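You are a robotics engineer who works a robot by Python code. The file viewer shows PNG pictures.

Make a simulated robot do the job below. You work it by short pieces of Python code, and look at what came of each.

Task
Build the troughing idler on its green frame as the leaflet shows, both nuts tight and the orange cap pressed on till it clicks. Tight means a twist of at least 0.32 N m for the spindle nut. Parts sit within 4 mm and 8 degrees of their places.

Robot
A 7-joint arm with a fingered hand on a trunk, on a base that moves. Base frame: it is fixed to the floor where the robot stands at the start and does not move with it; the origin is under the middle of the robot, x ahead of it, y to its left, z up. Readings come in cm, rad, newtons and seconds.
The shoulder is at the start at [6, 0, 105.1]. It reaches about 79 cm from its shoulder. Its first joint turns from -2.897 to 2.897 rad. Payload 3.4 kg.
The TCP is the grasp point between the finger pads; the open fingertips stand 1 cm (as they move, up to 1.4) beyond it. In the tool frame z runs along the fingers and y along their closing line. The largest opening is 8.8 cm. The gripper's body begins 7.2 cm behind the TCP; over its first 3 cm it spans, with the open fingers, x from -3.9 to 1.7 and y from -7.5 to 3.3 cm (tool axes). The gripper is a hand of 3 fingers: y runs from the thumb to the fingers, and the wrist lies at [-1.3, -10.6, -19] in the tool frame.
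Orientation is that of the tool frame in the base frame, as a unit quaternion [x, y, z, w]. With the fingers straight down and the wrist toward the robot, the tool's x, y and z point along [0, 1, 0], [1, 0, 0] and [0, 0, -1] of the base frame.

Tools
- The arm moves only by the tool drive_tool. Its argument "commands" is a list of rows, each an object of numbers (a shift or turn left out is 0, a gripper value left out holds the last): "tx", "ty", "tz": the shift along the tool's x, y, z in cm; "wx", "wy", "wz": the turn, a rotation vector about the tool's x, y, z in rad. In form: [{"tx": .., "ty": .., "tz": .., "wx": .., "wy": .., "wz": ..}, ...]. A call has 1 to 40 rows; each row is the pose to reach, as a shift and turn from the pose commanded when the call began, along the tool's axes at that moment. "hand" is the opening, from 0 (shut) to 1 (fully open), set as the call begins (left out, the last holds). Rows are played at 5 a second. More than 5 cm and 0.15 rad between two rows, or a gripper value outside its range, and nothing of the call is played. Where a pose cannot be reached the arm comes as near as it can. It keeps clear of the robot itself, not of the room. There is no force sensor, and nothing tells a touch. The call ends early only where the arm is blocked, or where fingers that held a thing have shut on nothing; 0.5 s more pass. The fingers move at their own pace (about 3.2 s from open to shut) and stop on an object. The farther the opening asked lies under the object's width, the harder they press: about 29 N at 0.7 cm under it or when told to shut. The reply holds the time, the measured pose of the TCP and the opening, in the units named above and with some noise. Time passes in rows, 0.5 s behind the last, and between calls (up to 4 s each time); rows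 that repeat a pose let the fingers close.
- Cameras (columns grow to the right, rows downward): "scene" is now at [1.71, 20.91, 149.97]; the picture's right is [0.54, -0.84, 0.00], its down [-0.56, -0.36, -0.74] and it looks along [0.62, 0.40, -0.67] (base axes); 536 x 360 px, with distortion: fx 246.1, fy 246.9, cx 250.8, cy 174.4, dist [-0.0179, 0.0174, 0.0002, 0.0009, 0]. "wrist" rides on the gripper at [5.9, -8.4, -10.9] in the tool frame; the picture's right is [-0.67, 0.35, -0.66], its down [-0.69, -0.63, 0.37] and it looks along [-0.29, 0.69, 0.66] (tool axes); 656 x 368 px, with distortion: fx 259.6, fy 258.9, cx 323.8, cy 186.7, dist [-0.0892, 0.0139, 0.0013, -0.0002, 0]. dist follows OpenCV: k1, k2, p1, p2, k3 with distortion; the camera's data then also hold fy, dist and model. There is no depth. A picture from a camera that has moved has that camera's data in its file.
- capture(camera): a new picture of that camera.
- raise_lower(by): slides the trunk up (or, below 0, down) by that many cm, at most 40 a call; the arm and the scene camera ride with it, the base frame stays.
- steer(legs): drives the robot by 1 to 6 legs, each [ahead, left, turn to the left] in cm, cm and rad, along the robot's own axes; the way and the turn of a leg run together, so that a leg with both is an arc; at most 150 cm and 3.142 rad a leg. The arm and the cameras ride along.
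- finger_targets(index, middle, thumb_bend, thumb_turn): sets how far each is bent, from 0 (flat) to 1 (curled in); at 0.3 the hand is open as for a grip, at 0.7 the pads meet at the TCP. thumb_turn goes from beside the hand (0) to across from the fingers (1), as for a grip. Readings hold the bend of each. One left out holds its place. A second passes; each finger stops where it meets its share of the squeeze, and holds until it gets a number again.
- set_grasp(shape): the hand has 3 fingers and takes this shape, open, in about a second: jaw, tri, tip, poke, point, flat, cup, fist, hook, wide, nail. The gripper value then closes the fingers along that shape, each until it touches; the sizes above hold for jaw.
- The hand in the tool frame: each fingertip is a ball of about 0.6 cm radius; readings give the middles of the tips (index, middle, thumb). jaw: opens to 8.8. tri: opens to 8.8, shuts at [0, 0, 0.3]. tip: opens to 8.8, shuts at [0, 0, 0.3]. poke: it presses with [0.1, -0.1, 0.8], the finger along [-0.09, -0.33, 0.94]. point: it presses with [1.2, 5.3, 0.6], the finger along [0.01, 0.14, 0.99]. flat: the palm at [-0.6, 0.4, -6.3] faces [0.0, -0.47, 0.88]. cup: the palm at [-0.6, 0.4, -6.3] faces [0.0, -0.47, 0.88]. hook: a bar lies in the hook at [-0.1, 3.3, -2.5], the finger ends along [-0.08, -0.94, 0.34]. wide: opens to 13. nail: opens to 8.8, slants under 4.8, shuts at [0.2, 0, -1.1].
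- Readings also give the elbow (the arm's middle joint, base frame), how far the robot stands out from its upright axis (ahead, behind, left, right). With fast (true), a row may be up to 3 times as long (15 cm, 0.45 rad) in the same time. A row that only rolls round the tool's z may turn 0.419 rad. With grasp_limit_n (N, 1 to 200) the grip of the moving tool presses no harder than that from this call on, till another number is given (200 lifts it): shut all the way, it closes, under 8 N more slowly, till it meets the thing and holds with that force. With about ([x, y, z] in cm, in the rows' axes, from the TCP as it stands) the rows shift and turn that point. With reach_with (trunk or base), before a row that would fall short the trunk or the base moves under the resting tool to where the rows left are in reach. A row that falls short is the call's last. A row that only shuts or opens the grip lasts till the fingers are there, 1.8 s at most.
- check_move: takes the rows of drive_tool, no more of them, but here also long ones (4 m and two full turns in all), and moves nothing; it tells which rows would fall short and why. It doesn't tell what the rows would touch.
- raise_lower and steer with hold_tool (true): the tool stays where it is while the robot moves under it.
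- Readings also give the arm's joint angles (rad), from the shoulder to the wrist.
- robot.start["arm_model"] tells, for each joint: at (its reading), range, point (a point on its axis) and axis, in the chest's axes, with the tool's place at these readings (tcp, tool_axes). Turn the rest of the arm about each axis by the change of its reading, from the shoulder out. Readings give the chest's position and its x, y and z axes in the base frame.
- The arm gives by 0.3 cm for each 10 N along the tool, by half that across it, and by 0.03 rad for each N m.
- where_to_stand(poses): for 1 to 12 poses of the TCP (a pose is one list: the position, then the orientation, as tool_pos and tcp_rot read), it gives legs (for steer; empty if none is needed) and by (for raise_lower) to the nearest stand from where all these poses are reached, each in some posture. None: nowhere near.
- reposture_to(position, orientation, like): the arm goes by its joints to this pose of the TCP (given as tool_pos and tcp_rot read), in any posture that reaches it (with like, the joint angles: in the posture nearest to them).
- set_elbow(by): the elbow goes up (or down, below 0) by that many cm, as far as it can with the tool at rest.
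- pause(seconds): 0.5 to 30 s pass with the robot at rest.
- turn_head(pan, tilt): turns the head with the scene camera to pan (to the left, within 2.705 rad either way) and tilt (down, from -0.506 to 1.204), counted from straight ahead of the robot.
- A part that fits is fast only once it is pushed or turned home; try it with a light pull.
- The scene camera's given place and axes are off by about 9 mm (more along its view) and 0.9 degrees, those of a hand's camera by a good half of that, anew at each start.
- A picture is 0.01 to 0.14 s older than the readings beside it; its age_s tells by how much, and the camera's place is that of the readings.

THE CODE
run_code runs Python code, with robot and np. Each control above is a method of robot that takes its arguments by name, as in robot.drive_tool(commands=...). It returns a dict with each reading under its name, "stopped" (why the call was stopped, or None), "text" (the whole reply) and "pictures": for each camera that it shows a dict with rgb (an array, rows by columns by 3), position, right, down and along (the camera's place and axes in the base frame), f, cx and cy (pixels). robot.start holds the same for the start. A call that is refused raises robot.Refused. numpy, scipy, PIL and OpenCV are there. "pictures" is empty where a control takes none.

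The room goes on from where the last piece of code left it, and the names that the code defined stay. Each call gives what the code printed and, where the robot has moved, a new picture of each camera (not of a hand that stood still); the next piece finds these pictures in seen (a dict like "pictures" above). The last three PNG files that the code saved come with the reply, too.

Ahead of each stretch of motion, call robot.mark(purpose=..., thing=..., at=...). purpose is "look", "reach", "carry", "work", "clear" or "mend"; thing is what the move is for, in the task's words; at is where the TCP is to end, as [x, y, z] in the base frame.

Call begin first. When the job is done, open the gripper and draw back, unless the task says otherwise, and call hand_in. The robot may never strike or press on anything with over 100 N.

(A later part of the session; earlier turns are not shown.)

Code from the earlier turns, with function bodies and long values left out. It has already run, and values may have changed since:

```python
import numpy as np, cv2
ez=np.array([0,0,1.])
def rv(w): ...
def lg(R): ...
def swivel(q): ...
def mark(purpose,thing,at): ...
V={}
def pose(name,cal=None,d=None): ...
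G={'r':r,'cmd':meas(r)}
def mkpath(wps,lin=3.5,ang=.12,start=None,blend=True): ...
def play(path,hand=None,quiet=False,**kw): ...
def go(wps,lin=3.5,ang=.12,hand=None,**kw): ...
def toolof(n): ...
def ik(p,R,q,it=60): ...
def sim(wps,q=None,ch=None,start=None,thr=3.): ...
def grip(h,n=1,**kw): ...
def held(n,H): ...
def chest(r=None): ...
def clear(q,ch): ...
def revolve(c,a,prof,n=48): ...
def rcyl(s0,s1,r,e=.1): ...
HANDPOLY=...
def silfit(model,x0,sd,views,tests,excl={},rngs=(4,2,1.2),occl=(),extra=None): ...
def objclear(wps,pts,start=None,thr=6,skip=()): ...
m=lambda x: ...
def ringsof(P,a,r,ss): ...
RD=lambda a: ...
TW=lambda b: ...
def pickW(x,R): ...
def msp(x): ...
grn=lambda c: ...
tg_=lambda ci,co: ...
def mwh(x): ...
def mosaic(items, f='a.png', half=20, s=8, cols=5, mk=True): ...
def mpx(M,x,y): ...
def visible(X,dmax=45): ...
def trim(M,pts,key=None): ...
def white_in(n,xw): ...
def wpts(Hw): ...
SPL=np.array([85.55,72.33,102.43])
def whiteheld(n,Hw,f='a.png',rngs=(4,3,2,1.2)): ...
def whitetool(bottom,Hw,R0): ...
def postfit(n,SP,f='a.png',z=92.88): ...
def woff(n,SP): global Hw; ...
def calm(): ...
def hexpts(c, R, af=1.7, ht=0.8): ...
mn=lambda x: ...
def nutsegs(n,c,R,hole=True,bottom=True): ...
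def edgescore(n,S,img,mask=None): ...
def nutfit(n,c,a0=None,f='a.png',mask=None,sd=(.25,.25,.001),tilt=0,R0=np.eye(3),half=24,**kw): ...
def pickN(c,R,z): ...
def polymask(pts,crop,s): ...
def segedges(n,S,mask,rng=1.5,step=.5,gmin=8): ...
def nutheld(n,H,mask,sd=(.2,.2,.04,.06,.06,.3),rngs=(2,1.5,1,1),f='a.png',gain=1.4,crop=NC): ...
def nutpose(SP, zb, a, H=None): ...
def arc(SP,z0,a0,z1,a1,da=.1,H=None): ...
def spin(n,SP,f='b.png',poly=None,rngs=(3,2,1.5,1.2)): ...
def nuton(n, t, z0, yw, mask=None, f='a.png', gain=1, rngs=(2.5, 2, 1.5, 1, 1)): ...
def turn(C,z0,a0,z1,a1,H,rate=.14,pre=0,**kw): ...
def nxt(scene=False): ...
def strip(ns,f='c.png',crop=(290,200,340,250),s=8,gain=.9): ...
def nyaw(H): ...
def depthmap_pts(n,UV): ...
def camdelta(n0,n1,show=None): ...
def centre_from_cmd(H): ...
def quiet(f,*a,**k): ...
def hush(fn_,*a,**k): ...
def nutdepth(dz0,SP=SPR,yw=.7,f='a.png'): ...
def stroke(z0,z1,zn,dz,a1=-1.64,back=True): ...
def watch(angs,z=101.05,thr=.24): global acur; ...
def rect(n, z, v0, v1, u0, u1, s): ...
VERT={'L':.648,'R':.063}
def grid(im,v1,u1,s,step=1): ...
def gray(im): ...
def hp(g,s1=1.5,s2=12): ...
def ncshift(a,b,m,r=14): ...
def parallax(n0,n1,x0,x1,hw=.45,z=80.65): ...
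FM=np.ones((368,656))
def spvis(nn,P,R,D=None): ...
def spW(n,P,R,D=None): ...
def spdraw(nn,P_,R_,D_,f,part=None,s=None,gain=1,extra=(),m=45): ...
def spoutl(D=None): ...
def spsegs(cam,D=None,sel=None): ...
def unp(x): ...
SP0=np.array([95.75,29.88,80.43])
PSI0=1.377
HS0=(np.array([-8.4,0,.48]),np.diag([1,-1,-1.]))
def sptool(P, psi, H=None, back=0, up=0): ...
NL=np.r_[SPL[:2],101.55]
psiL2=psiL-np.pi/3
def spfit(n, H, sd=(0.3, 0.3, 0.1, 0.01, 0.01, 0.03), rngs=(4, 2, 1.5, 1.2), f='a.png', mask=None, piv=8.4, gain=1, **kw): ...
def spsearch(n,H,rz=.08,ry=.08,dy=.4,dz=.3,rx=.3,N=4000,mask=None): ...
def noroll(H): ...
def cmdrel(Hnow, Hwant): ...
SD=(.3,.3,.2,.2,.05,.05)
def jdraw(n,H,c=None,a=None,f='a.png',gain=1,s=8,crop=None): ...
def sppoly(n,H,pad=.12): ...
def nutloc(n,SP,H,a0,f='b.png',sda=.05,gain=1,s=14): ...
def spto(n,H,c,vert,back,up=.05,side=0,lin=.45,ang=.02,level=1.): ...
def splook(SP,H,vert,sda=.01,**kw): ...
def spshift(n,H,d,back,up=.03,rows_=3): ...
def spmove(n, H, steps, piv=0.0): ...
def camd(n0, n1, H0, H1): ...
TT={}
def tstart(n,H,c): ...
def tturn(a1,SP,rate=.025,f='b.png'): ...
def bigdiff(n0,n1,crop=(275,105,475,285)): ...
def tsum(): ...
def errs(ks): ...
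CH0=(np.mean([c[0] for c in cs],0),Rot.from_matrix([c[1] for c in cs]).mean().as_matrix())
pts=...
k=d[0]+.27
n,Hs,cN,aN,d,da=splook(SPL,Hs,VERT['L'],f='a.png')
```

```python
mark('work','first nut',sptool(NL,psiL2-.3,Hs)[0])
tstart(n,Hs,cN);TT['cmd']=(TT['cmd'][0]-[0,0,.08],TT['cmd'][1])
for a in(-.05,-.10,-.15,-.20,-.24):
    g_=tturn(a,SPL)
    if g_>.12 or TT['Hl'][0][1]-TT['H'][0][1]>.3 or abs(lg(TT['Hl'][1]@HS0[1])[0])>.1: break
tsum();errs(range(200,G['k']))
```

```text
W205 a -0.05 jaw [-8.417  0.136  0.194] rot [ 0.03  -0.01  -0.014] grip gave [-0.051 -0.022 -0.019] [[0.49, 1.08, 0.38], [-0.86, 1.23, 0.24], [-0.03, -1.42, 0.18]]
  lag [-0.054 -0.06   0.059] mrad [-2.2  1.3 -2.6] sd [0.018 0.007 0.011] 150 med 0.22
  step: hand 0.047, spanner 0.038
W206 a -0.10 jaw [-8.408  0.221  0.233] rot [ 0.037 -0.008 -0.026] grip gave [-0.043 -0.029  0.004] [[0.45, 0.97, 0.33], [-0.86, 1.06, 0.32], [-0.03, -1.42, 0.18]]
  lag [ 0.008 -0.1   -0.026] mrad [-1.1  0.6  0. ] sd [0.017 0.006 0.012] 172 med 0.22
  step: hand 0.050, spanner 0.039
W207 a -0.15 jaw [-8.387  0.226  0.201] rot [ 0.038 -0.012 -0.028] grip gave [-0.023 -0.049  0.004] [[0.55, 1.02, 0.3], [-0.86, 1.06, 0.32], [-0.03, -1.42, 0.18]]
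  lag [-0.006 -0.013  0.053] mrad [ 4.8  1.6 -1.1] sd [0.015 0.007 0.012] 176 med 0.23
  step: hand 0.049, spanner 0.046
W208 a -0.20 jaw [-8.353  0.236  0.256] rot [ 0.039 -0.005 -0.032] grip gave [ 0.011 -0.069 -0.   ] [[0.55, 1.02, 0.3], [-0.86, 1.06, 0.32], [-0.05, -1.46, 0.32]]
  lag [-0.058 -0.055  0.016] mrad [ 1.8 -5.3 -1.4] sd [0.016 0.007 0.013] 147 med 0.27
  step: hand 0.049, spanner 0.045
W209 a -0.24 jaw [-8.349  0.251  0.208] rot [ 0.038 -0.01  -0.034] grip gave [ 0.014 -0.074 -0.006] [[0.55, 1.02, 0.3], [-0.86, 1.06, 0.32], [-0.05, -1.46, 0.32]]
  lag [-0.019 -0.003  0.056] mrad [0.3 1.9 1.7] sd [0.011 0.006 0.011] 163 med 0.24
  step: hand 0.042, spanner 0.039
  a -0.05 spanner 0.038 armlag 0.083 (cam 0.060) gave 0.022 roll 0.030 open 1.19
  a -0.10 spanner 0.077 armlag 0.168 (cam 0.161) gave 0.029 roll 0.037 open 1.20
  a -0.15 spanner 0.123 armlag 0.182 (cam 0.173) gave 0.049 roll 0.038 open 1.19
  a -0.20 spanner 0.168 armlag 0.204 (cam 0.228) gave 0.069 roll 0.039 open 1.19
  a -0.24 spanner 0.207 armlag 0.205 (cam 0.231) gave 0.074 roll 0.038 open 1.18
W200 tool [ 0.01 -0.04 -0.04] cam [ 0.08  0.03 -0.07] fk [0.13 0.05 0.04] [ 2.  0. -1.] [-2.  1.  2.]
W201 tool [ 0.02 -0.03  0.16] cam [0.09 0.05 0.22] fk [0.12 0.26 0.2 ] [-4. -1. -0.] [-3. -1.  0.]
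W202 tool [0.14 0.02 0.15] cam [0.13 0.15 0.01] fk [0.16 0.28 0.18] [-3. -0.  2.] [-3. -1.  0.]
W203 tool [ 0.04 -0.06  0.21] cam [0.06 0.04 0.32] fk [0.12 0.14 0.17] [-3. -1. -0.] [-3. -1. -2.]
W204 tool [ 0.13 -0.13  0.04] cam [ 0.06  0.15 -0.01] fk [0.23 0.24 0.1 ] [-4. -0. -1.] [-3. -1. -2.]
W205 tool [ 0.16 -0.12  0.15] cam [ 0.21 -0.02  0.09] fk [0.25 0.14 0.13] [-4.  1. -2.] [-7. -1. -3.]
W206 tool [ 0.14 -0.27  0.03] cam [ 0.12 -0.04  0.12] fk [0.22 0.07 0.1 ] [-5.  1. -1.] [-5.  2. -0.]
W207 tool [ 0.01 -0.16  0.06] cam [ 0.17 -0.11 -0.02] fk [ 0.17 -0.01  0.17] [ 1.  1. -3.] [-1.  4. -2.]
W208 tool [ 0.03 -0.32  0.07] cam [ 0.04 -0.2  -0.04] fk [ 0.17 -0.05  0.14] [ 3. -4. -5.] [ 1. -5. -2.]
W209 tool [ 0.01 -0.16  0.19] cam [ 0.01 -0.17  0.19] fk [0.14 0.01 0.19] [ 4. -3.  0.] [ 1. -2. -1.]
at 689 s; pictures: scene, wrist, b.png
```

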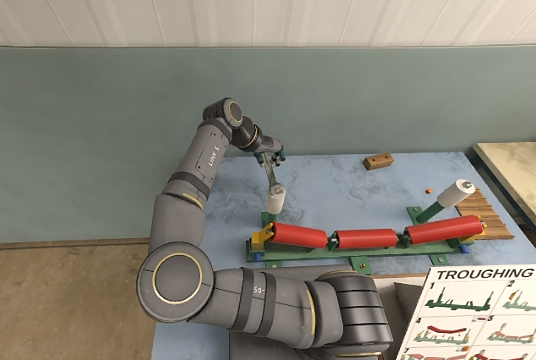

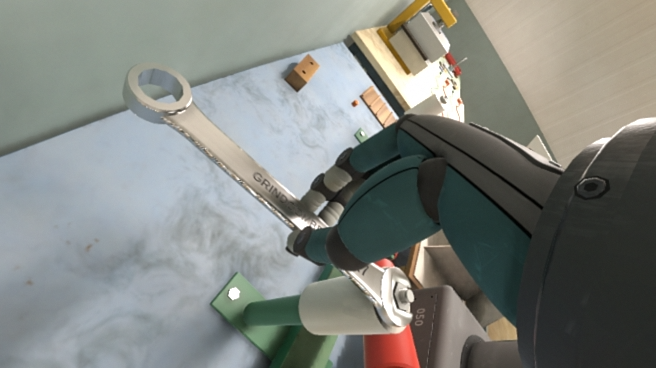

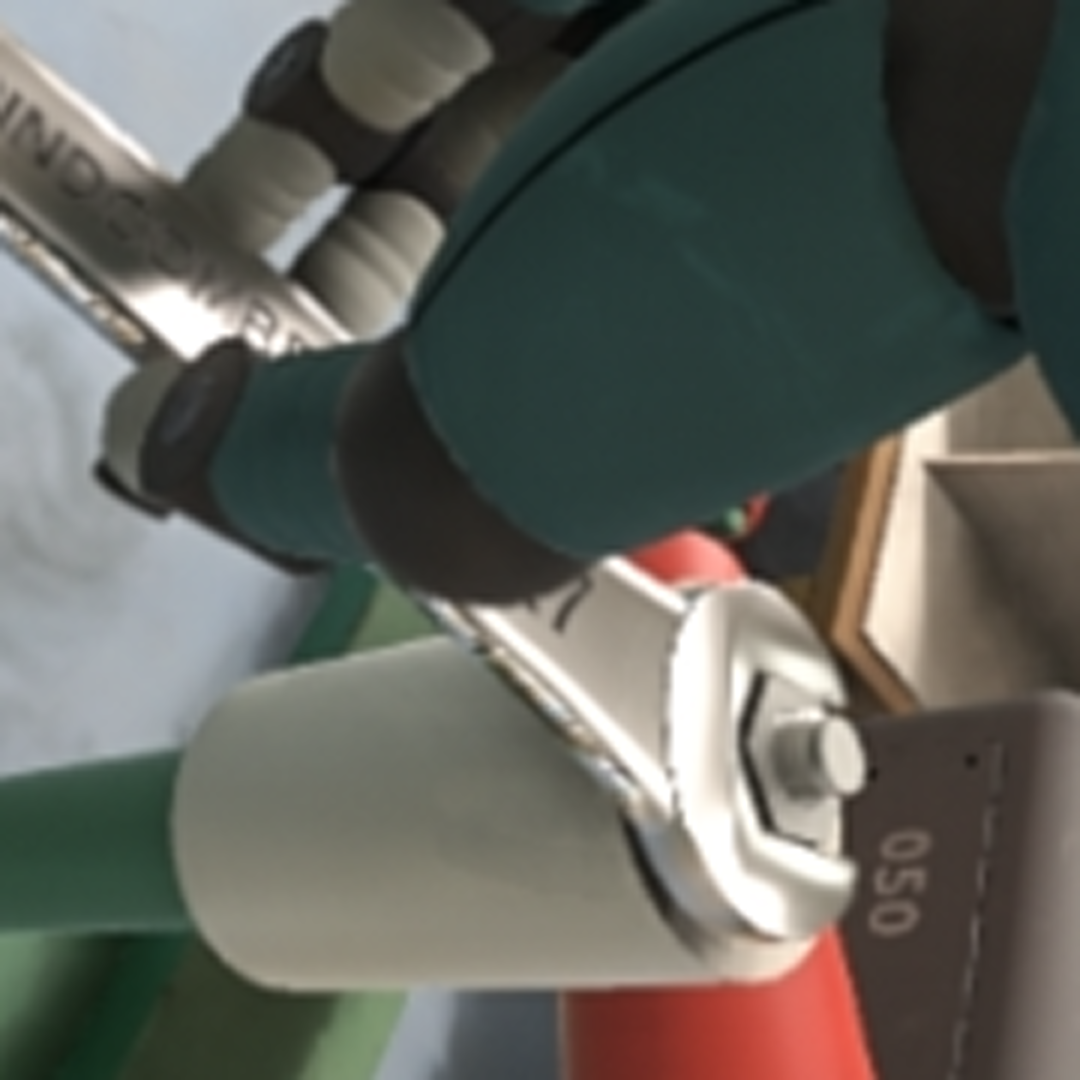

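```python
for a in(-.29,-.34,-.39):
    g_=tturn(a,SPL)
    if g_>.15 or TT['Hl'][0][1]-TT['H'][0][1]>.42 or abs(lg(TT['Hl'][1]@HS0[1])[0])>.1: break
tsum();errs(range(209,G['k']))
```

```text
W210 a -0.29 jaw [-8.355  0.241  0.241] rot [ 0.042 -0.007 -0.035] grip gave [ 0.008 -0.088 -0.001] [[0.55, 1.02, 0.3], [-0.86, 1.06, 0.32], [-0.05, -1.46, 0.32]]
  lag [-0.015 -0.035 -0.002] mrad [ 0.3  2.1 -3.9] sd [0.018 0.007 0.013] 185 med 0.29
  step: hand 0.046, spanner 0.046
W211 a -0.34 jaw [-8.364  0.238  0.264] rot [ 0.041 -0.004 -0.037] grip gave [-0.002 -0.112 -0.005] [[0.55, 1.02, 0.3], [-0.86, 1.06, 0.32], [0.09, -1.49, 0.25]]
  lag [-0.025 -0.044  0.004] mrad [ 0.4  1.1 -4.1] sd [0.013 0.007 0.014] 184 med 0.29
  step: hand 0.046, spanner 0.043
W212 a -0.39 jaw [-8.36   0.363  0.294] rot [ 0.045 -0.001 -0.055] grip gave [-0.004 -0.131 -0.004] [[0.55, 1.02, 0.3], [-0.86, 1.06, 0.32], [-0.03, -1.44, 0.29]]
  lag [-0.033 -0.129 -0.029] mrad [-4.2  0.4  2.5] sd [0.015 0.006 0.013] 177 med 0.22
  step: hand 0.053, spanner 0.035
  a -0.05 spanner 0.038 armlag 0.083 (cam 0.060) gave 0.022 roll 0.030 open 1.19
  a -0.10 spanner 0.077 armlag 0.168 (cam 0.161) gave 0.029 roll 0.037 open 1.20
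  a -0.15 spanner 0.123 armlag 0.182 (cam 0.173) gave 0.049 roll 0.038 open 1.19
  a -0.20 spanner 0.168 armlag 0.204 (cam 0.228) gave 0.069 roll 0.039 open 1.19
  a -0.24 spanner 0.207 armlag 0.205 (cam 0.231) gave 0.074 roll 0.038 open 1.18
  a -0.29 spanner 0.252 armlag 0.228 (cam 0.265) gave 0.088 roll 0.042 open 1.17
  a -0.34 spanner 0.296 armlag 0.259 (cam 0.309) gave 0.112 roll 0.041 open 1.15
  a -0.39 spanner 0.331 armlag 0.362 (cam 0.438) gave 0.131 roll 0.045 open 1.15
W209 tool [ 0.01 -0.16  0.19] cam [ 0.01 -0.17  0.19] fk [0.14 0.01 0.19] [ 4. -3.  0.] [ 1. -2. -1.]
W210 tool [ 0.02 -0.12  0.05] cam [-0.03 -0.11  0.08] fk [0.16 0.01 0.16] [ 5. -3. -3.] [ 1. -4. -2.]
W211 tool [ 0.1  -0.21  0.03] cam [ 0.24 -0.07  0.14] fk [ 0.18 -0.    0.1 ] [ 5. -3. -6.] [ 2. -3. -5.]
W212 tool [-0.04 -0.28  0.06] cam [ 0.14 -0.23  0.13] fk [ 0.13 -0.15  0.13] [ 2. -6. -3.] [-2. -3. -0.]
at 691 s; pictures: scene, wrist, b.png
```

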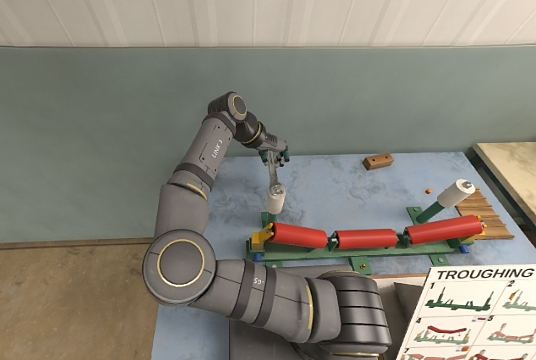

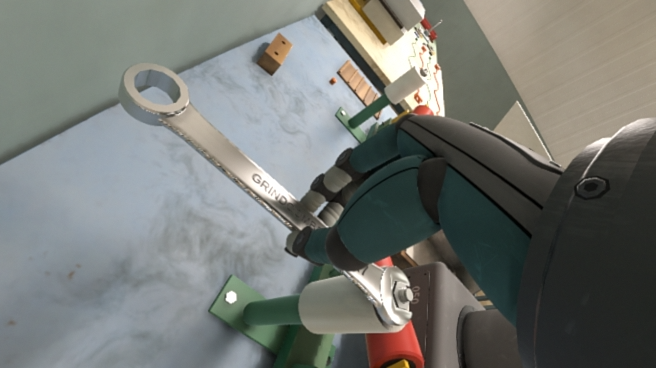

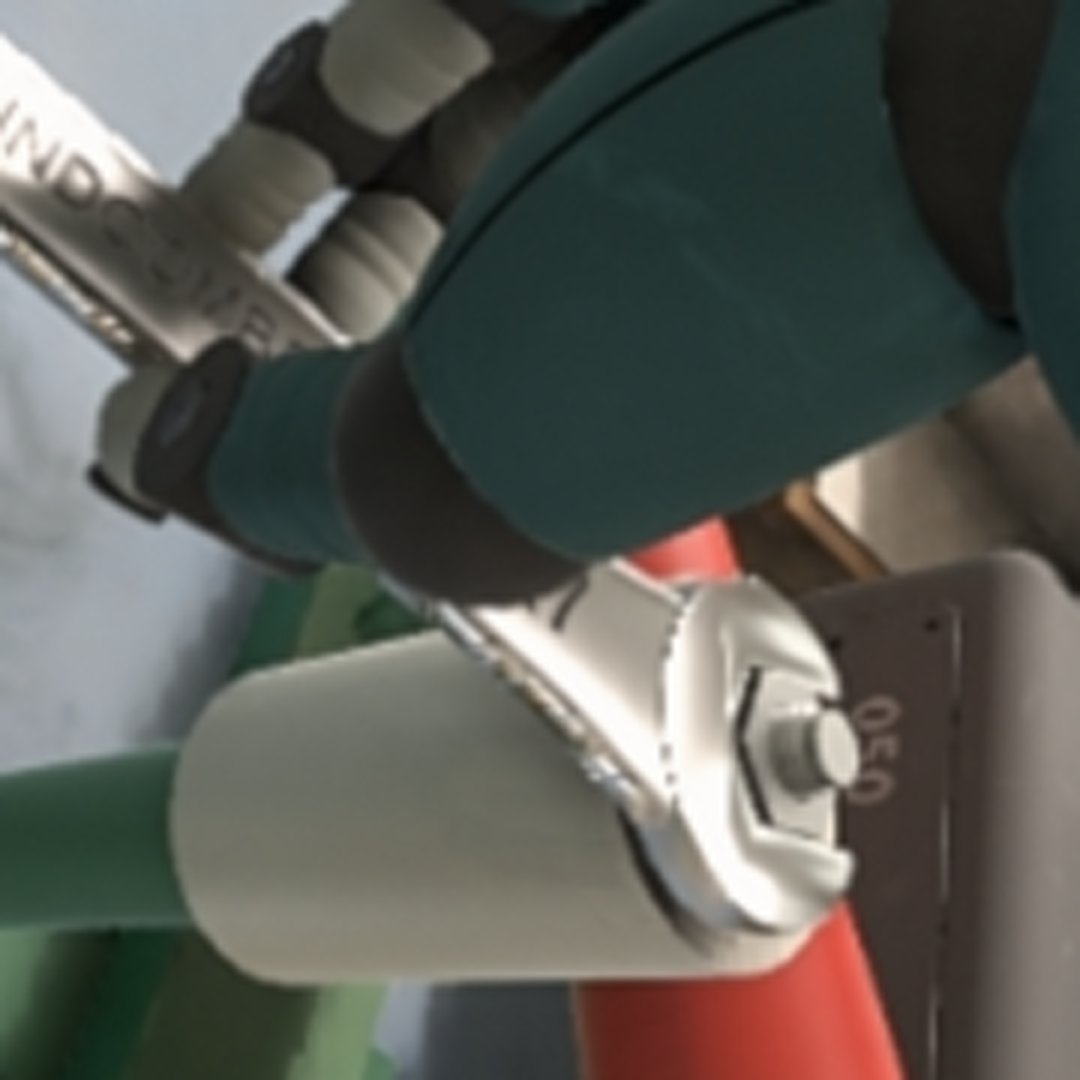

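```python
tturn(-.365,SPL,f=None);tturn(-.295,SPL,f=None);tsum()
n=TT['log'][-1][0];Hs=TT['Hl'];TTL=dict(TT)
if -((Hs[0]+Hs[1]@[8.4,0,0])-(TT['H'][0]+TT['H'][1]@[8.4,0,0]))[1]<.06:
    mark('carry','spanner',sptool(SP0,PSI0,Hs)[0])
    spmove(n,Hs,[(k,0,z,0) for k,z in[(.2,0),(.6,0),(1.1,0),(1.7,.02),(2.4,.1),(3.1,.3),(3.6,.5)]])
    n,Hs,cN,aN,d,da=splook(SPL,Hs,VERT['L']-.27,sda=.1);print('nut turned',VERT['L']+np.pi/6-aN)
```

```text
W213 a -0.36 jaw [-8.381  0.228  0.282] rot [ 0.043 -0.002 -0.037] grip gave [-0.018 -0.118 -0.004] [[0.55, 1.02, 0.3], [-0.86, 1.06, 0.32], [-0.03, -1.44, 0.29]]
  lag [0.039 0.193 0.021] mrad [-0.2 -1.1  5.1] sd [0.01  0.004 0.008] 205 med 0.08
  step: hand -0.020, spanner -0.002
W214 a -0.29 jaw [-8.322  0.081  0.265] rot [ 0.022 -0.003 -0.014] grip gave [ 0.045 -0.073 -0.008] [[0.55, 1.02, 0.3], [-0.86, 1.06, 0.32], [0.09, -1.51, 0.32]]
  lag [ 0.005  0.144 -0.05 ] mrad [-2.3  5.2  1.1] sd [0.017 0.007 0.015] 194 med 0.25
  step: hand -0.069, spanner -0.046
  a -0.05 spanner 0.038 armlag 0.083 (cam 0.060) gave 0.022 roll 0.030 open 1.19
  a -0.10 spanner 0.077 armlag 0.168 (cam 0.161) gave 0.029 roll 0.037 open 1.20
  a -0.15 spanner 0.123 armlag 0.182 (cam 0.173) gave 0.049 roll 0.038 open 1.19
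  a -0.20 spanner 0.168 armlag 0.204 (cam 0.228) gave 0.069 roll 0.039 open 1.19
  a -0.24 spanner 0.207 armlag 0.205 (cam 0.231) gave 0.074 roll 0.038 open 1.18
  a -0.29 spanner 0.252 armlag 0.228 (cam 0.265) gave 0.088 roll 0.042 open 1.17
  a -0.34 spanner 0.296 armlag 0.259 (cam 0.309) gave 0.112 roll 0.041 open 1.15
  a -0.39 spanner 0.331 armlag 0.362 (cam 0.438) gave 0.131 roll 0.045 open 1.15
  a -0.36 spanner 0.329 armlag 0.184 (cam 0.246) gave 0.118 roll 0.043 open 1.15
  a -0.29 spanner 0.283 armlag 0.028 (cam 0.102) gave 0.073 roll 0.022 open 1.14
at 693 s; pictures: scene, wrist
```

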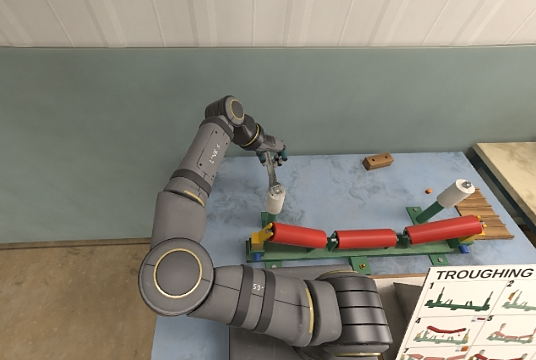

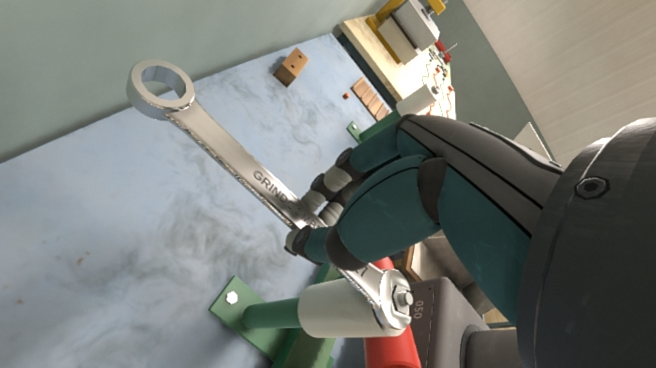

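```python
for a in(-.325,-.35,-.375,-.40,-.44):
    g_=tturn(a,SPL)
    if g_>.22 or abs(lg(TT['Hl'][1]@HS0[1])[0])>.1: break
tsum();errs(range(212,G['k']))
```

```text
W215 a -0.33 jaw [-8.336  0.012  0.215] rot [ 0.043 -0.009 -0.007] grip gave [ 0.031 -0.085 -0.004] [[0.55, 1.02, 0.3], [-0.86, 1.06, 0.32], [0.09, -1.51, 0.32]]
  lag [0.027 0.004 0.048] mrad [-1.4  1.1 -4.8] sd [0.013 0.005 0.011] 185 med 0.16
  step: hand 0.025, spanner 0.032
W216 a -0.35 jaw [-8.292  0.09   0.125] rot [ 0.043 -0.02  -0.019] grip gave [ 0.073 -0.105 -0.007] [[0.55, 1.02, 0.3], [-0.86, 1.06, 0.32], [0.09, -1.51, 0.32]]
  lag [-0.062 -0.11   0.091] mrad [ 0.2  0.9 -1.6] sd [0.013 0.004 0.01 ] 208 med 0.13
  step: hand 0.023, spanner 0.012
W217 a -0.38 jaw [-8.392  0.147  0.142] rot [ 0.044 -0.021 -0.033] grip gave [-0.031 -0.165  0.015] [[0.39, 0.9, 0.28], [-0.87, 1.0, 0.26], [-0.07, -1.6, 0.31]]
  lag [ 0.083 -0.107 -0.007] mrad [ 1.2  0.4 -4.9] sd [0.013 0.005 0.01 ] 195 med 0.16
  step: hand 0.020, spanner 0.006
W218 a -0.40 jaw [-8.381  0.202  0.09 ] rot [ 0.042 -0.028 -0.039] grip gave [-0.022 -0.167  0.02 ] [[0.39, 0.9, 0.28], [-0.87, 1.0, 0.26], [-0.07, -1.6, 0.31]]
  lag [-0.015 -0.047  0.061] mrad [0.8 1.2 0.6] sd [0.011 0.005 0.01 ] 214 med 0.16
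  step: hand 0.026, spanner 0.019
W219 a -0.44 jaw [-8.385  0.271  0.075] rot [ 0.042 -0.029 -0.05 ] grip gave [-0.031 -0.188  0.011] [[0.39, 0.9, 0.28], [-0.87, 1.0, 0.26], [-0.07, -1.6, 0.31]]
  lag [-0.022 -0.093  0.014] mrad [0.9 2.4 1.5] sd [0.013 0.005 0.011] 206 med 0.24
  step: hand 0.042, spanner 0.031
  a -0.05 spanner 0.038 armlag 0.083 (cam 0.060) gave 0.022 roll 0.030 open 1.19
  a -0.10 spanner 0.077 armlag 0.168 (cam 0.161) gave 0.029 roll 0.037 open 1.20
  a -0.15 spanner 0.123 armlag 0.182 (cam 0.173) gave 0.049 roll 0.038 open 1.19
  a -0.20 spanner 0.168 armlag 0.204 (cam 0.228) gave 0.069 roll 0.039 open 1.19
  a -0.24 spanner 0.207 armlag 0.205 (cam 0.231) gave 0.074 roll 0.038 open 1.18
  a -0.29 spanner 0.252 armlag 0.228 (cam 0.265) gave 0.088 roll 0.042 open 1.17
  a -0.34 spanner 0.296 armlag 0.259 (cam 0.309) gave 0.112 roll 0.041 open 1.15
  a -0.39 spanner 0.331 armlag 0.362 (cam 0.438) gave 0.131 roll 0.045 open 1.15
  a -0.36 spanner 0.329 armlag 0.184 (cam 0.246) gave 0.118 roll 0.043 open 1.15
  a -0.29 spanner 0.283 armlag 0.028 (cam 0.102) gave 0.073 roll 0.022 open 1.14
  a -0.33 spanner 0.315 armlag -0.000 (cam 0.098) gave 0.085 roll 0.043 open 1.14
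  a -0.35 spanner 0.327 armlag 0.091 (cam 0.208) gave 0.105 roll 0.043 open 1.14
  a -0.38 spanner 0.333 armlag 0.189 (cam 0.316) gave 0.165 roll 0.044 open 1.05
  a -0.40 spanner 0.352 armlag 0.239 (cam 0.363) gave 0.167 roll 0.042 open 1.05
  a -0.44 spanner 0.383 armlag 0.295 (cam 0.455) gave 0.188 roll 0.042 open 1.04
W212 tool [-0.04 -0.28  0.06] cam [ 0.14 -0.23  0.13] fk [ 0.13 -0.15  0.13] [ 2. -6. -3.] [-2. -3. -0.]
W213 tool [-0.02 -0.09  0.08] cam [ 0.16 -0.19  0.19] fk [0.22 0.1  0.13] [-0. -6. -0.] [-2. -5.  1.]
W214 tool [0.05 0.01 0.07] cam [0.   0.13 0.14] fk [0.19 0.08 0.11] [-1.  1.  0.] [-2.  2.  1.]
W215 tool [-0.01 -0.02  0.11] cam [0.24 0.05 0.03] fk [0.2  0.22 0.18] [-3.  0.  1.] [-6.  4. -2.]
W216 tool [ 0.06 -0.22  0.22] cam [ 0.08 -0.11  0.16] fk [0.15 0.14 0.21] [-1.  2.  1.] [-3.  2. -0.]
W217 tool [ 0.2  -0.16  0.18] cam [ 0.13 -0.08  0.22] fk [0.22 0.09 0.21] [ 1.  2. -4.] [-1.  3. -7.]
W218 tool [ 0.12 -0.22  0.08] cam [ 0.18 -0.15  0.17] fk [0.21 0.02 0.27] [-0.  2. -7.] [-1.  4. -6.]
W219 tool [-0.03 -0.27  0.2 ] cam [ 0.2  -0.29  0.22] fk [ 0.27 -0.07  0.23] [ 1.  5. -5.] [-1.  4. -1.]
at 697 s; pictures: scene, wrist, b.png
```

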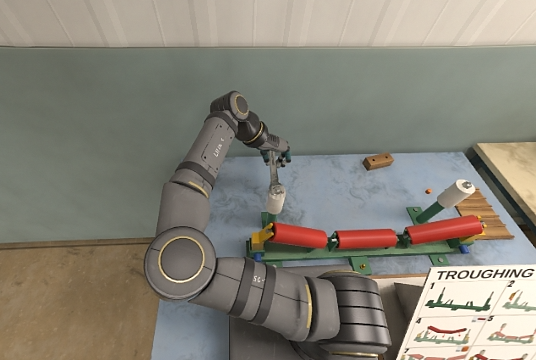

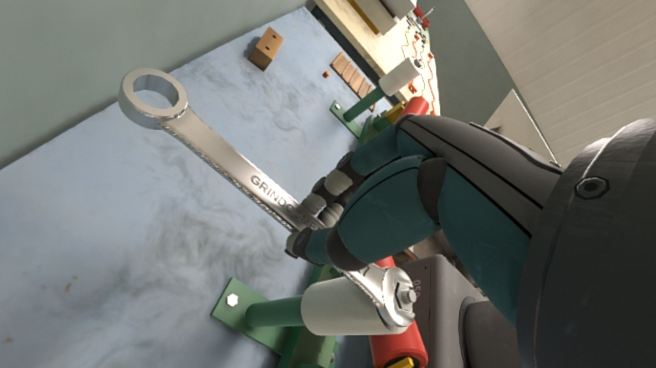

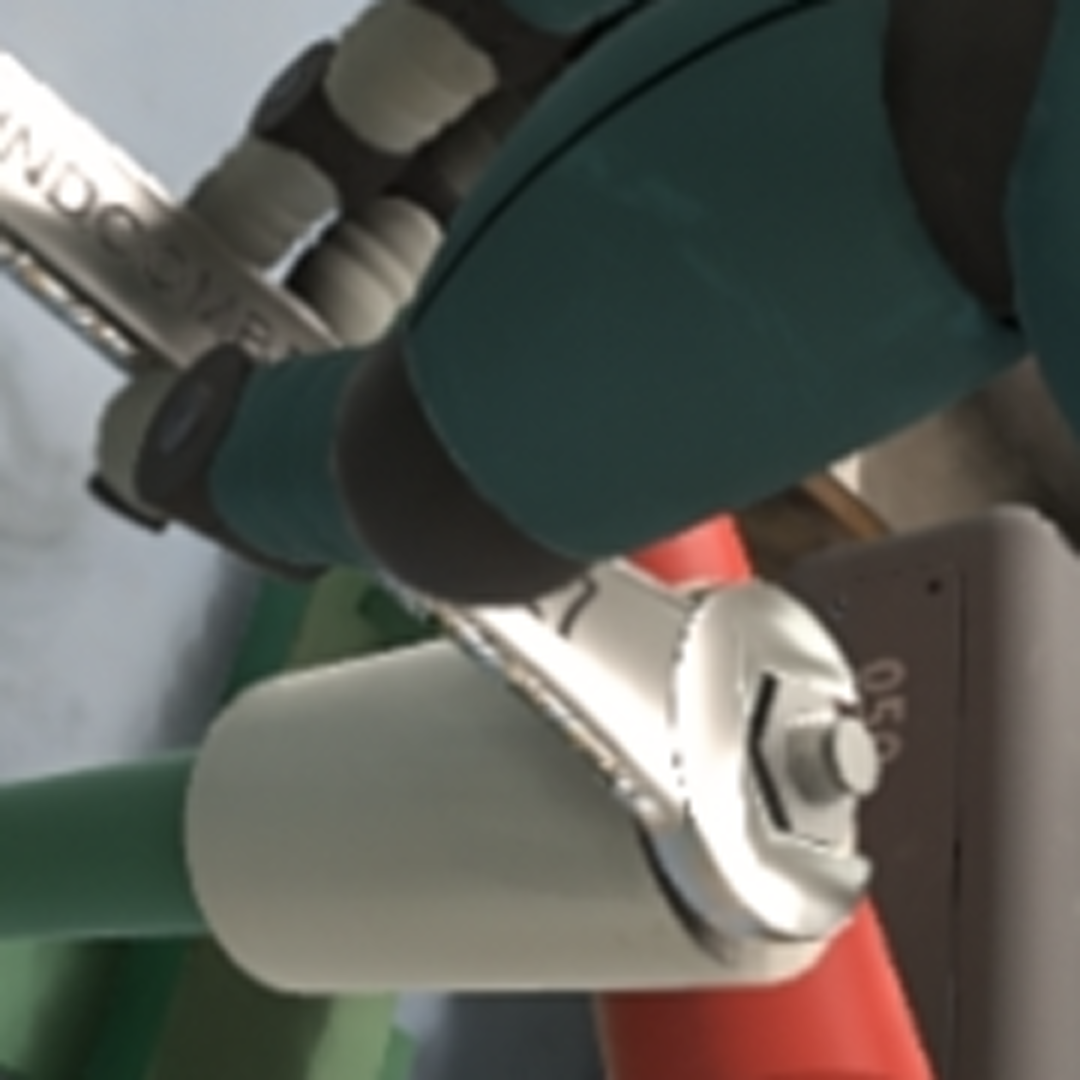

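```python
n=nxt();camd('W219',n,TT['Hl'],TT['Hl'])
tturn(-.35,SPL,rate=.03,f=None)
n=TT['log'][-1][0];Hs=TT['Hl'];TTL=dict(TT)
mark('carry','spanner',sptool(SP0,PSI0,Hs)[0])
spmove(n,Hs,[(k,0,z,0) for k,z in[(.2,0),(.6,0),(1.1,0),(1.7,.02),(2.4,.1),(3.1,.3),(3.6,.5)]])
n,Hs,cN,aN,d,da=splook(SPL,Hs,VERT['L']-.33,sda=.1);print('nut turned',VERT['L']+np.pi/6-aN)
p0,R0_=G['cmd'];WB=[(p0+[3,0,1.2],R0_),sptool([94,52,103.],.6,Hs),sptool(SP0+[0,2,14],PSI0-.2,Hs),sptool(SP0+[0,0,3],PSI0-.1,Hs),sptool(SP0+[0,0,.3],PSI0-.1,Hs)]
sim(WB,thr=7);print(objclear(WB,pts,thr=9))
```

```text
lag [ 0.001 -0.005  0.003] mrad [-0.  -0.1 -0.1] sd [0.007 0.003 0.005] 229 med 0.04
W221 a -0.35 jaw [-8.396  0.252  0.17 ] rot [ 0.041 -0.019 -0.028] grip gave [-0.033 -0.022  0.031] [[0.36, 1.1, 0.42], [-0.92, 1.11, 0.24], [0.01, -1.46, 0.31]]
  lag [-0.048  0.108 -0.091] mrad [-1.2 -5.7  4.7] sd [0.018 0.008 0.019] 193 med 0.28
  step: hand -0.085, spanner -0.063
t 700.1 stop None p [ 97.81  74.02 102.47] err [ 0.25  0.04 -0.08] [-0.003  0.001 -0.004] open 1.03 q [-1.37  1.26 -1.61  1.61  0.61  1.42  1.35] chest [ 51.1  65.7 111.4]
W222 jaw [-8.402  0.105 -0.035] grip [-0.009 -0.007  0.307] rot [ 0.05  -0.041 -0.012] sd [0.011 0.008 0.009 0.004 0.002 0.001] 545
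[[0.47, 1.14, 0.41], [-0.92, 1.11, 0.24], [0.01, -1.46, 0.31]]
W222 roller [ 85.622  72.489 101.057] nut off [ 0.041 -0.007 -0.042  0.012] 138 
  nut in slot frame [-4.008 -0.062 -0.927] (roller: [-4.047 -0.043 -0.887] ) yaw diff 0.033 tilt [-0.028  0.029]
nut turned 0.3180001418717149
0 [100.6  74.  103.8] [-1.26  1.26 -1.6   1.46  0.61  1.47  1.35] sw -1.36 dq 0.06  {}
1 [100.9  56.7 103.3] [-1.17  0.86 -1.55  1.99  0.66  0.62  0.45] sw -0.91 dq 0.09  {}
2 [99.  39.6 94.7] [ 0.71  0.46  0.05  1.93  1.12  0.19 -1.29] sw 0.02 dq 0.25  {}
3 [98.2 37.9 83.7] [ 1.4   1.01  0.78  1.83  1.08 -0.17 -1.88] sw 0.66 dq 0.22  {'board': (0.3, 'upper'), 'table': (2.6, 'ttip'), 'holder': (5.8, 'pip'), 'gusL': (5.7, 'fore')}
4 [98.2 37.9 81. ] [ 1.43  1.14  0.82  1.79  0.96 -0.23 -1.87] sw 0.77 dq 0.07  {'board': (-1.2, 'upper'), 'gusL': (3.1, 'elbow'), 'table': (-0.1, 'ttip'), 'holder': (4.8, 'pip')}
{'spL': 1.4, 'wall': 4.1, 'table': 0.1}
at 700 s; pictures: scene, wrist, b.png
```

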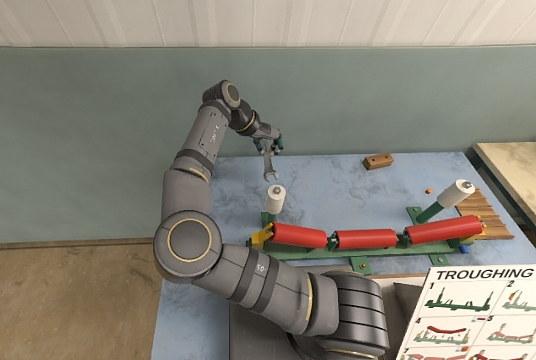

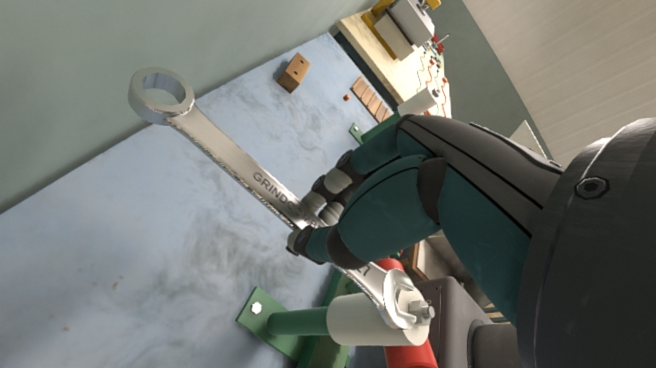

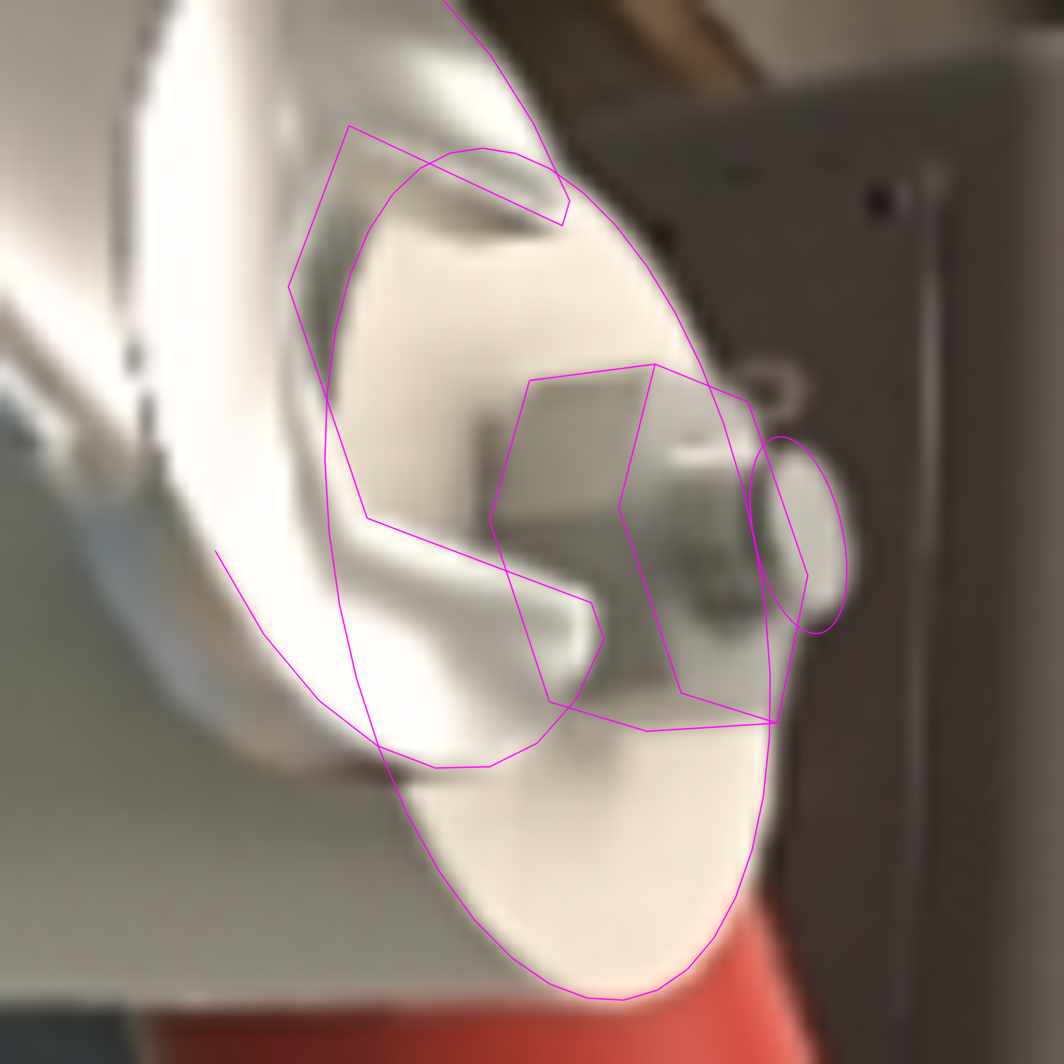

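```python
tsum();errs([219,220,221,222])
for nn in ['W204','W206','W209','W212','W213','W214','W215','W216','W217','W218','W219','W221']:
    H=dict((l[0],l[4]) for l in TTL['log']).get(nn,TTL['H']);c_,a_,d_,da_=hush(nutloc,nn,SPL,H,VERT['L']+np.pi/6-.2,f=None,sda=.001)
    x_=hush(silfit,lambda x:[revolve(x[:3],ez,rcyl(-8.05,0,2.25,.06))],np.r_[SPL[:2],101.05],(.15,.15,.1),[nn],[None],{nn:sppoly(nn,H)+[HANDPOLY]},rngs=(3,2,1.5,1.2))
    p,R=toolof(nn);pc,Rc_=V[nn]['cmd'];t_=R.T@(x_-p);print(nn,'roller in hand',t_,'hand err by roller',np.round(Rc_.T@(np.r_[SPL[:2],101.05]-R@t_-pc),2),V[nn]['r']['clock'])
```

```text
a -0.05 spanner 0.038 armlag 0.083 (cam 0.060) gave 0.022 roll 0.030 open 1.19
  a -0.10 spanner 0.077 armlag 0.168 (cam 0.161) gave 0.029 roll 0.037 open 1.20
  a -0.15 spanner 0.123 armlag 0.182 (cam 0.173) gave 0.049 roll 0.038 open 1.19
  a -0.20 spanner 0.168 armlag 0.204 (cam 0.228) gave 0.069 roll 0.039 open 1.19
  a -0.24 spanner 0.207 armlag 0.205 (cam 0.231) gave 0.074 roll 0.038 open 1.18
  a -0.29 spanner 0.252 armlag 0.228 (cam 0.265) gave 0.088 roll 0.042 open 1.17
  a -0.34 spanner 0.296 armlag 0.259 (cam 0.309) gave 0.112 roll 0.041 open 1.15
  a -0.39 spanner 0.331 armlag 0.362 (cam 0.438) gave 0.131 roll 0.045 open 1.15
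  a -0.36 spanner 0.329 armlag 0.184 (cam 0.246) gave 0.118 roll 0.043 open 1.15
  a -0.29 spanner 0.283 armlag 0.028 (cam 0.102) gave 0.073 roll 0.022 open 1.14
  a -0.33 spanner 0.315 armlag -0.000 (cam 0.098) gave 0.085 roll 0.043 open 1.14
  a -0.35 spanner 0.327 armlag 0.091 (cam 0.208) gave 0.105 roll 0.043 open 1.14
  a -0.38 spanner 0.333 armlag 0.189 (cam 0.316) gave 0.165 roll 0.044 open 1.05
  a -0.40 spanner 0.352 armlag 0.239 (cam 0.363) gave 0.167 roll 0.042 open 1.05
  a -0.44 spanner 0.383 armlag 0.295 (cam 0.455) gave 0.188 roll 0.042 open 1.04
  a -0.35 spanner 0.319 armlag 0.237 (cam 0.347) gave 0.022 roll 0.041 open 1.04
W219 tool [-0.03 -0.27  0.2 ] cam [ 0.2  -0.29  0.22] fk [ 0.27 -0.07  0.23] [ 1.  5. -5.] [-1.  4. -1.]
W220 tool [-0.03 -0.27  0.2 ] cam [ 0.2  -0.29  0.22] fk [ 0.27 -0.07  0.23] [ 1.  5. -5.] [-1.  4. -1.]
W221 tool [ 0.06 -0.11  0.07] cam [ 0.06 -0.18  0.16] fk [ 0.19 -0.04  0.21] [-1. -0. -0.] [-3. -2.  2.]
W222 tool [ 0.25 -0.03  0.08] cam [ 0.33 -0.06  0.11] fk [0.36 0.11 0.13] [-1. -3.  1.] [-3. -2.  3.]
W204 roller in hand [-8.817  0.224  0.956] hand err by roller [0.17 0.13 0.08] 684.4
W206 roller in hand [-8.759  0.343  0.837] hand err by roller [ 0.13 -0.02  0.11] 686.0
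W209 roller in hand [-8.675  0.373  0.782] hand err by roller [ 0.06 -0.07  0.2 ] 688.7
W212 roller in hand [-8.653  0.465  0.854] hand err by roller [ 0.05 -0.23  0.12] 691.2
W213 roller in hand [-8.698  0.328  0.857] hand err by roller [ 0.1  -0.06  0.14] 692.1
W214 roller in hand [-8.691  0.195  0.847] hand err by roller [0.08 0.11 0.1 ] 693.2
W215 roller in hand [-8.742  0.14   0.809] hand err by roller [0.13 0.11 0.13] 694.0
W216 roller in hand [-8.678  0.216  0.719] hand err by roller [0.07 0.03 0.22] 694.8
W217 roller in hand [-8.732  0.258  0.681] hand err by roller [ 0.12 -0.05  0.25] 695.5
W218 roller in hand [-8.786  0.318  0.703] hand err by roller [ 0.18 -0.13  0.21] 696.3
W219 roller in hand [-8.78   0.416  0.679] hand err by roller [ 0.17 -0.2   0.23] 697.0
W221 roller in hand [-8.676  0.353  0.729] hand err by roller [ 0.07 -0.09  0.23] 698.3
at 700 s; pictures: none, as the robot has not moved
```

```python
def trial(wps,q=None,start=None,ch=None):
    q=np.array(G['r']['joint angles']) if q is None else q;ch=ch or CH0;worst={};q6=9;dq=0;em=0
    for p,R in mkpath(wps,1.5,.06,start=start):
        qn,e=ik(ch[1].T@(p-ch[0]),ch[1].T@R,q);dq=max(dq,np.abs(qn-q).max());q=qn;q6=min(q6,q[5]);em=max(em,e)
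        for k,(d,m) in clear(q,ch).items():
            if k!='table' and d<6 and d<worst.get(k,(9,))[0]: worst[k]=(round(float(d),1),m)
    print('  q',np.round(q,2),'sw %.2f q6min %.2f dq %.2f err %.3f'%(swivel(q),q6,dq,em),worst);return q
p0,R0_=G['cmd'];w0=(p0+[2.5,-1,1],R0_);Hf=noroll(Hs)
for nm,mid in dict(A=[sptool([92,50,103.],.3,Hf),sptool([94,34,95.],.6,Hf)],B=[sptool([94,52,103.],.6,Hf),sptool([96,31,101.],1.1,Hf)],C=[sptool([95,56,103.],.8,Hf),sptool([98,35,100.],1.27,Hf)],D=[sptool([93,50,103.],.4,Hf),sptool([92,30,102.],.7,Hf),sptool([96,30,97.],1.2,Hf)]).items():
    wp=[w0]+mid+[sptool(SP0+[0,0,3],PSI0-.1,Hf),sptool(SP0+[0,0,.3],PSI0-.1,Hf)];print(nm,objclear(wp,pts,thr=7));qe=trial(wp)
```

```text
A {'spL': 1.3, 'wall': 4.7, 'table': 0.0}
  q [ 1.19  0.98  0.54  1.77  0.6  -0.06 -1.26] sw 0.46 q6min -0.06 dq 0.20 err 0.000 {'board': (0.6, 'upper'), 'holder': (4.6, 'pip')}
B {'spL': 1.3, 'wall': 4.6, 'table': 0.0}
  q [ 0.46  0.9  -0.31  1.77  1.91  0.45 -2.05] sw -0.25 q6min 0.40 dq 0.13 err 0.000 {'holder': (4.6, 'pip')}
C {'spL': 1.3, 'wall': 4.6, 'table': 0.0}
  q [ 0.4   0.92 -0.38  1.77  1.93  0.5  -2.02] sw -0.31 q6min 0.35 dq 0.15 err 0.000 {'holder': (4.6, 'pip')}
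D {'spL': 1.3, 'wall': 4.5, 'spR': 6.5, 'table': 0.0}
  q [ 0.52  0.89 -0.23  1.77  1.9   0.42 -2.09] sw -0.19 q6min 0.39 dq 0.11 err 0.000 {'holder': (4.6, 'pip'), 'board': (5.7, 'upper')}
at 700 s; pictures: none, as the robot has not moved
```

```python
go([w0,sptool([94.5,54,103.],.7,Hf),sptool([97,32,100.],1.22,Hf)],lin=2.4,ang=.08)
wp=[sptool(SP0+[0,0,1.5],PSI0-.03,Hf)];qe=trial(wp+[sptool(SP0+[0,0,.3],PSI0-.03,Hf)])
if swivel(qe)<-.1:
    go(wp,lin=2.,ang=.07);q=np.array(G['r']['joint angles']);print('sw',swivel(q),{k:(round(float(d),1),m) for k,(d,m) in clear(q,chest()).items() if d<9})
n=nxt();Hs=spfit(n,spsearch(n,Hs,mask=FM,N=1500),sd=SD,rngs=(2,1.5,1.2));P_,R_=held(n,Hs);print(P_,P_+R_@[18.3,0,0],R_[2],toolof(n)[0])
```

```text
t 705.2 stop None p [100.02  40.11 100.57] err [0.12 0.23 0.26] [-0.005 -0.001 -0.006] open 1.04 q [ 0.04  0.46 -0.71  1.82  1.05  0.53 -1.03] chest [ 51.3  65.5 111.6]
  q [ 0.44  0.91 -0.36  1.77  1.87  0.53 -2.06] sw -0.29 q6min 0.48 dq 0.08 err 0.000 {'holder': (5.3, 'pip')}
t 707.8 stop None p [97.7 38.2 82.1] err [ 0.08  0.14 -0.14] [-0.004  0.003 -0.005] open 1.05 q [ 0.42  0.89 -0.38  1.78  1.83  0.52 -2.01] chest [ 51.3  65.5 111.6]
sw -0.29823077501399614 {'board': (6.4, 'upper'), 'table': (1.2, 'ftip'), 'forks': (8.8, 'fl2'), 'wingR': (8.6, 'fl2'), 'mid': (8.9, 'fl2'), 'holder': (5.2, 'pip')}
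W223 jaw [-8.355  0.413  0.458] grip [0.036 0.038 0.353] rot [ 0.041  0.012 -0.045] sd [0.01  0.007 0.009 0.004 0.002 0.001] 648
[96.221 29.964 81.312] [99.766 47.894 82.221] [0.05  0.042 0.998] [97.801 38.155 82.08 ]
at 708 s; pictures: scene, wrist, a.png
```

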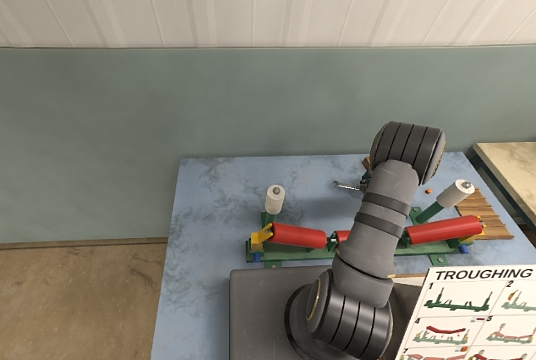

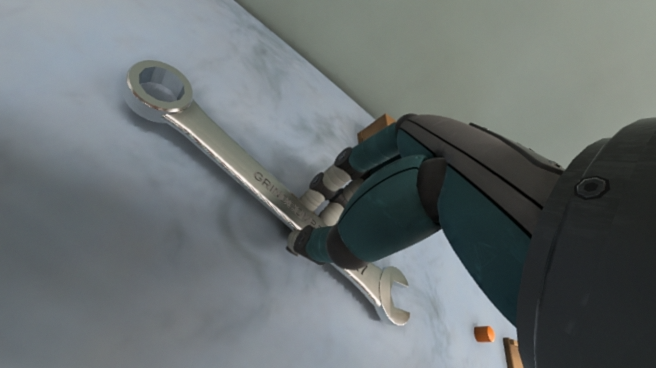

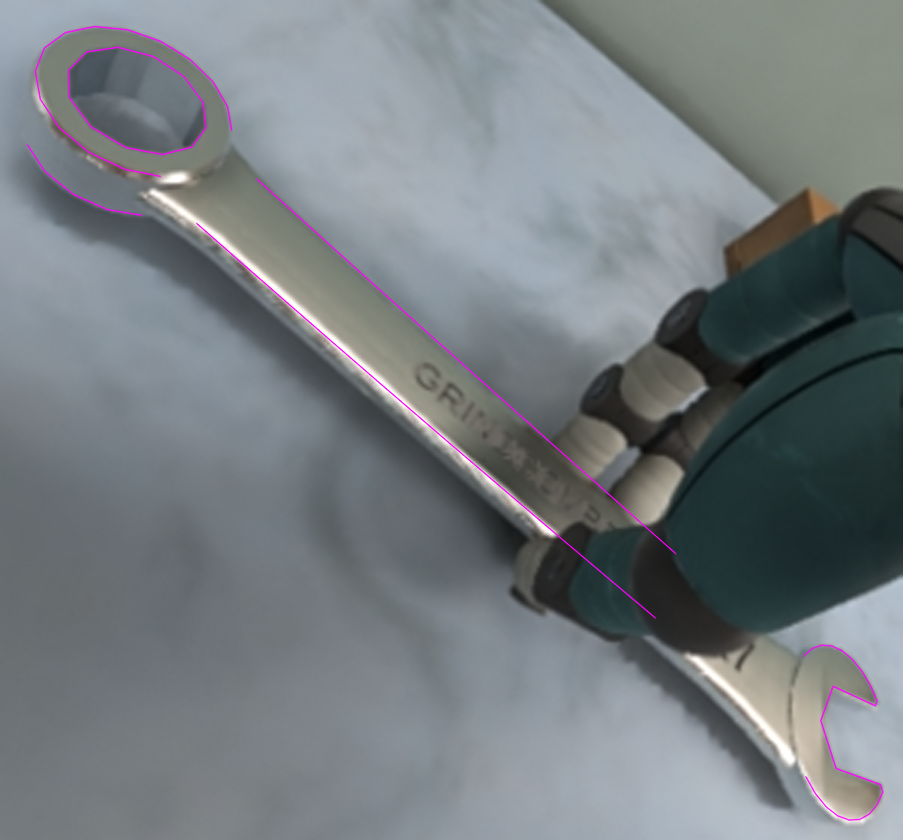

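```python
p0,R0_=G['cmd'];tg=(p0+[-.2,0,-1.08],rv(.04*R_[:,1])@R0_)
play(mkpath([tg],.4,.02))
mark('clear','spanner',tg[0]+[0,0,4])
grip(.33,1)
n=nxt();Hs=spfit(n,spsearch(n,(np.array([-8.35,.4,.6]),rv([0,0,-.045])@HS0[1]),mask=FM,N=1500),sd=SD,rngs=(2,1.5,1.2));P_,R_=held(n,Hs);print(P_,np.arctan2(R_[1,0],R_[0,0]),R_[2],toolof(n)[0])
Xc=[96.63,14.36,80.8];vs=sorted(visible(Xc,42),key=lambda nn:np.linalg.norm(pose(nn)[0]-Xc));print([(nn,int(np.linalg.norm(pose(nn)[0]-Xc))) for nn in vs][:40])
M=mosaic([(nn,Xc) for nn in ['W160','W159',n,'W182','W130','W153','W196','W151']],'b.png',half=16,s=9,cols=4)
Xn=[71.21,47.21,83.3];vs=sorted(visible(Xn,30),key=lambda nn:np.linalg.norm(pose(nn)[0]-Xn));print([(nn,np.round(pose(nn)[0]-Xn).tolist()) for nn in vs][:20])
M2=mosaic([(nn,Xn) for nn in vs[:8]],'c.png',half=20,s=7,cols=4)
```

```text
t 709.1 stop None p [97.54 38.07 81.04] err [ 0.12  0.   -0.12] [ 0.001 -0.     0.003] open 1.11 q [ 0.4   0.91 -0.38  1.79  1.94  0.52 -2.13] chest [ 51.3  65.5 111.6]
t 710.8 stop None p [97.54 38.04 81.04] err [ 0.12 -0.02 -0.12] [ 0.001 -0.     0.003] open 2.99 q [ 0.4   0.91 -0.38  1.79  1.94  0.52 -2.13] chest [ 51.3  65.5 111.6]
W224 jaw [-8.337  0.117  0.591] grip [0.062 0.005 0.592] rot [ 0.014 -0.    -0.013] sd [0.012 0.008 0.009 0.004 0.002 0.002] 609
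[95.7   30.058 80.395] 1.3492082153298661 [0.002 0.012 1.   ] [97.526 38.193 81.003]
[('W61', 18), ('W60', 22), ('W52', 23), ('W51', 27), ('W35', 27), ('W23', 31), ('W24', 31), ('W165', 31), ('W166', 31), ('W172', 32), ('W43', 32), ('W44', 32), ('W160', 33), ('W161', 33), ('W224', 33), ('W223', 33), ('W163', 33), ('W162', 33), ('W159', 34), ('W182', 35), ('W141', 36), ('W143', 36), ('W144', 36), ('W137', 36), ('W139', 36), ('W135', 36), ('W131', 36), ('W130', 36), ('W133', 36), ('W154', 36), ('W155', 36), ('W153', 37), ('W77', 37), ('W152', 38), ('W196', 38), ('W147', 38), ('W197', 39), ('W195', 39), ('W151', 39), ('W194', 39)]
[('W57', [8.0, 5.0, 19.0]), ('W56', [8.0, 5.0, 20.0]), ('W55', [8.0, 5.0, 24.0])]
at 711 s; pictures: scene, wrist, a.png, b.png, c.png
```

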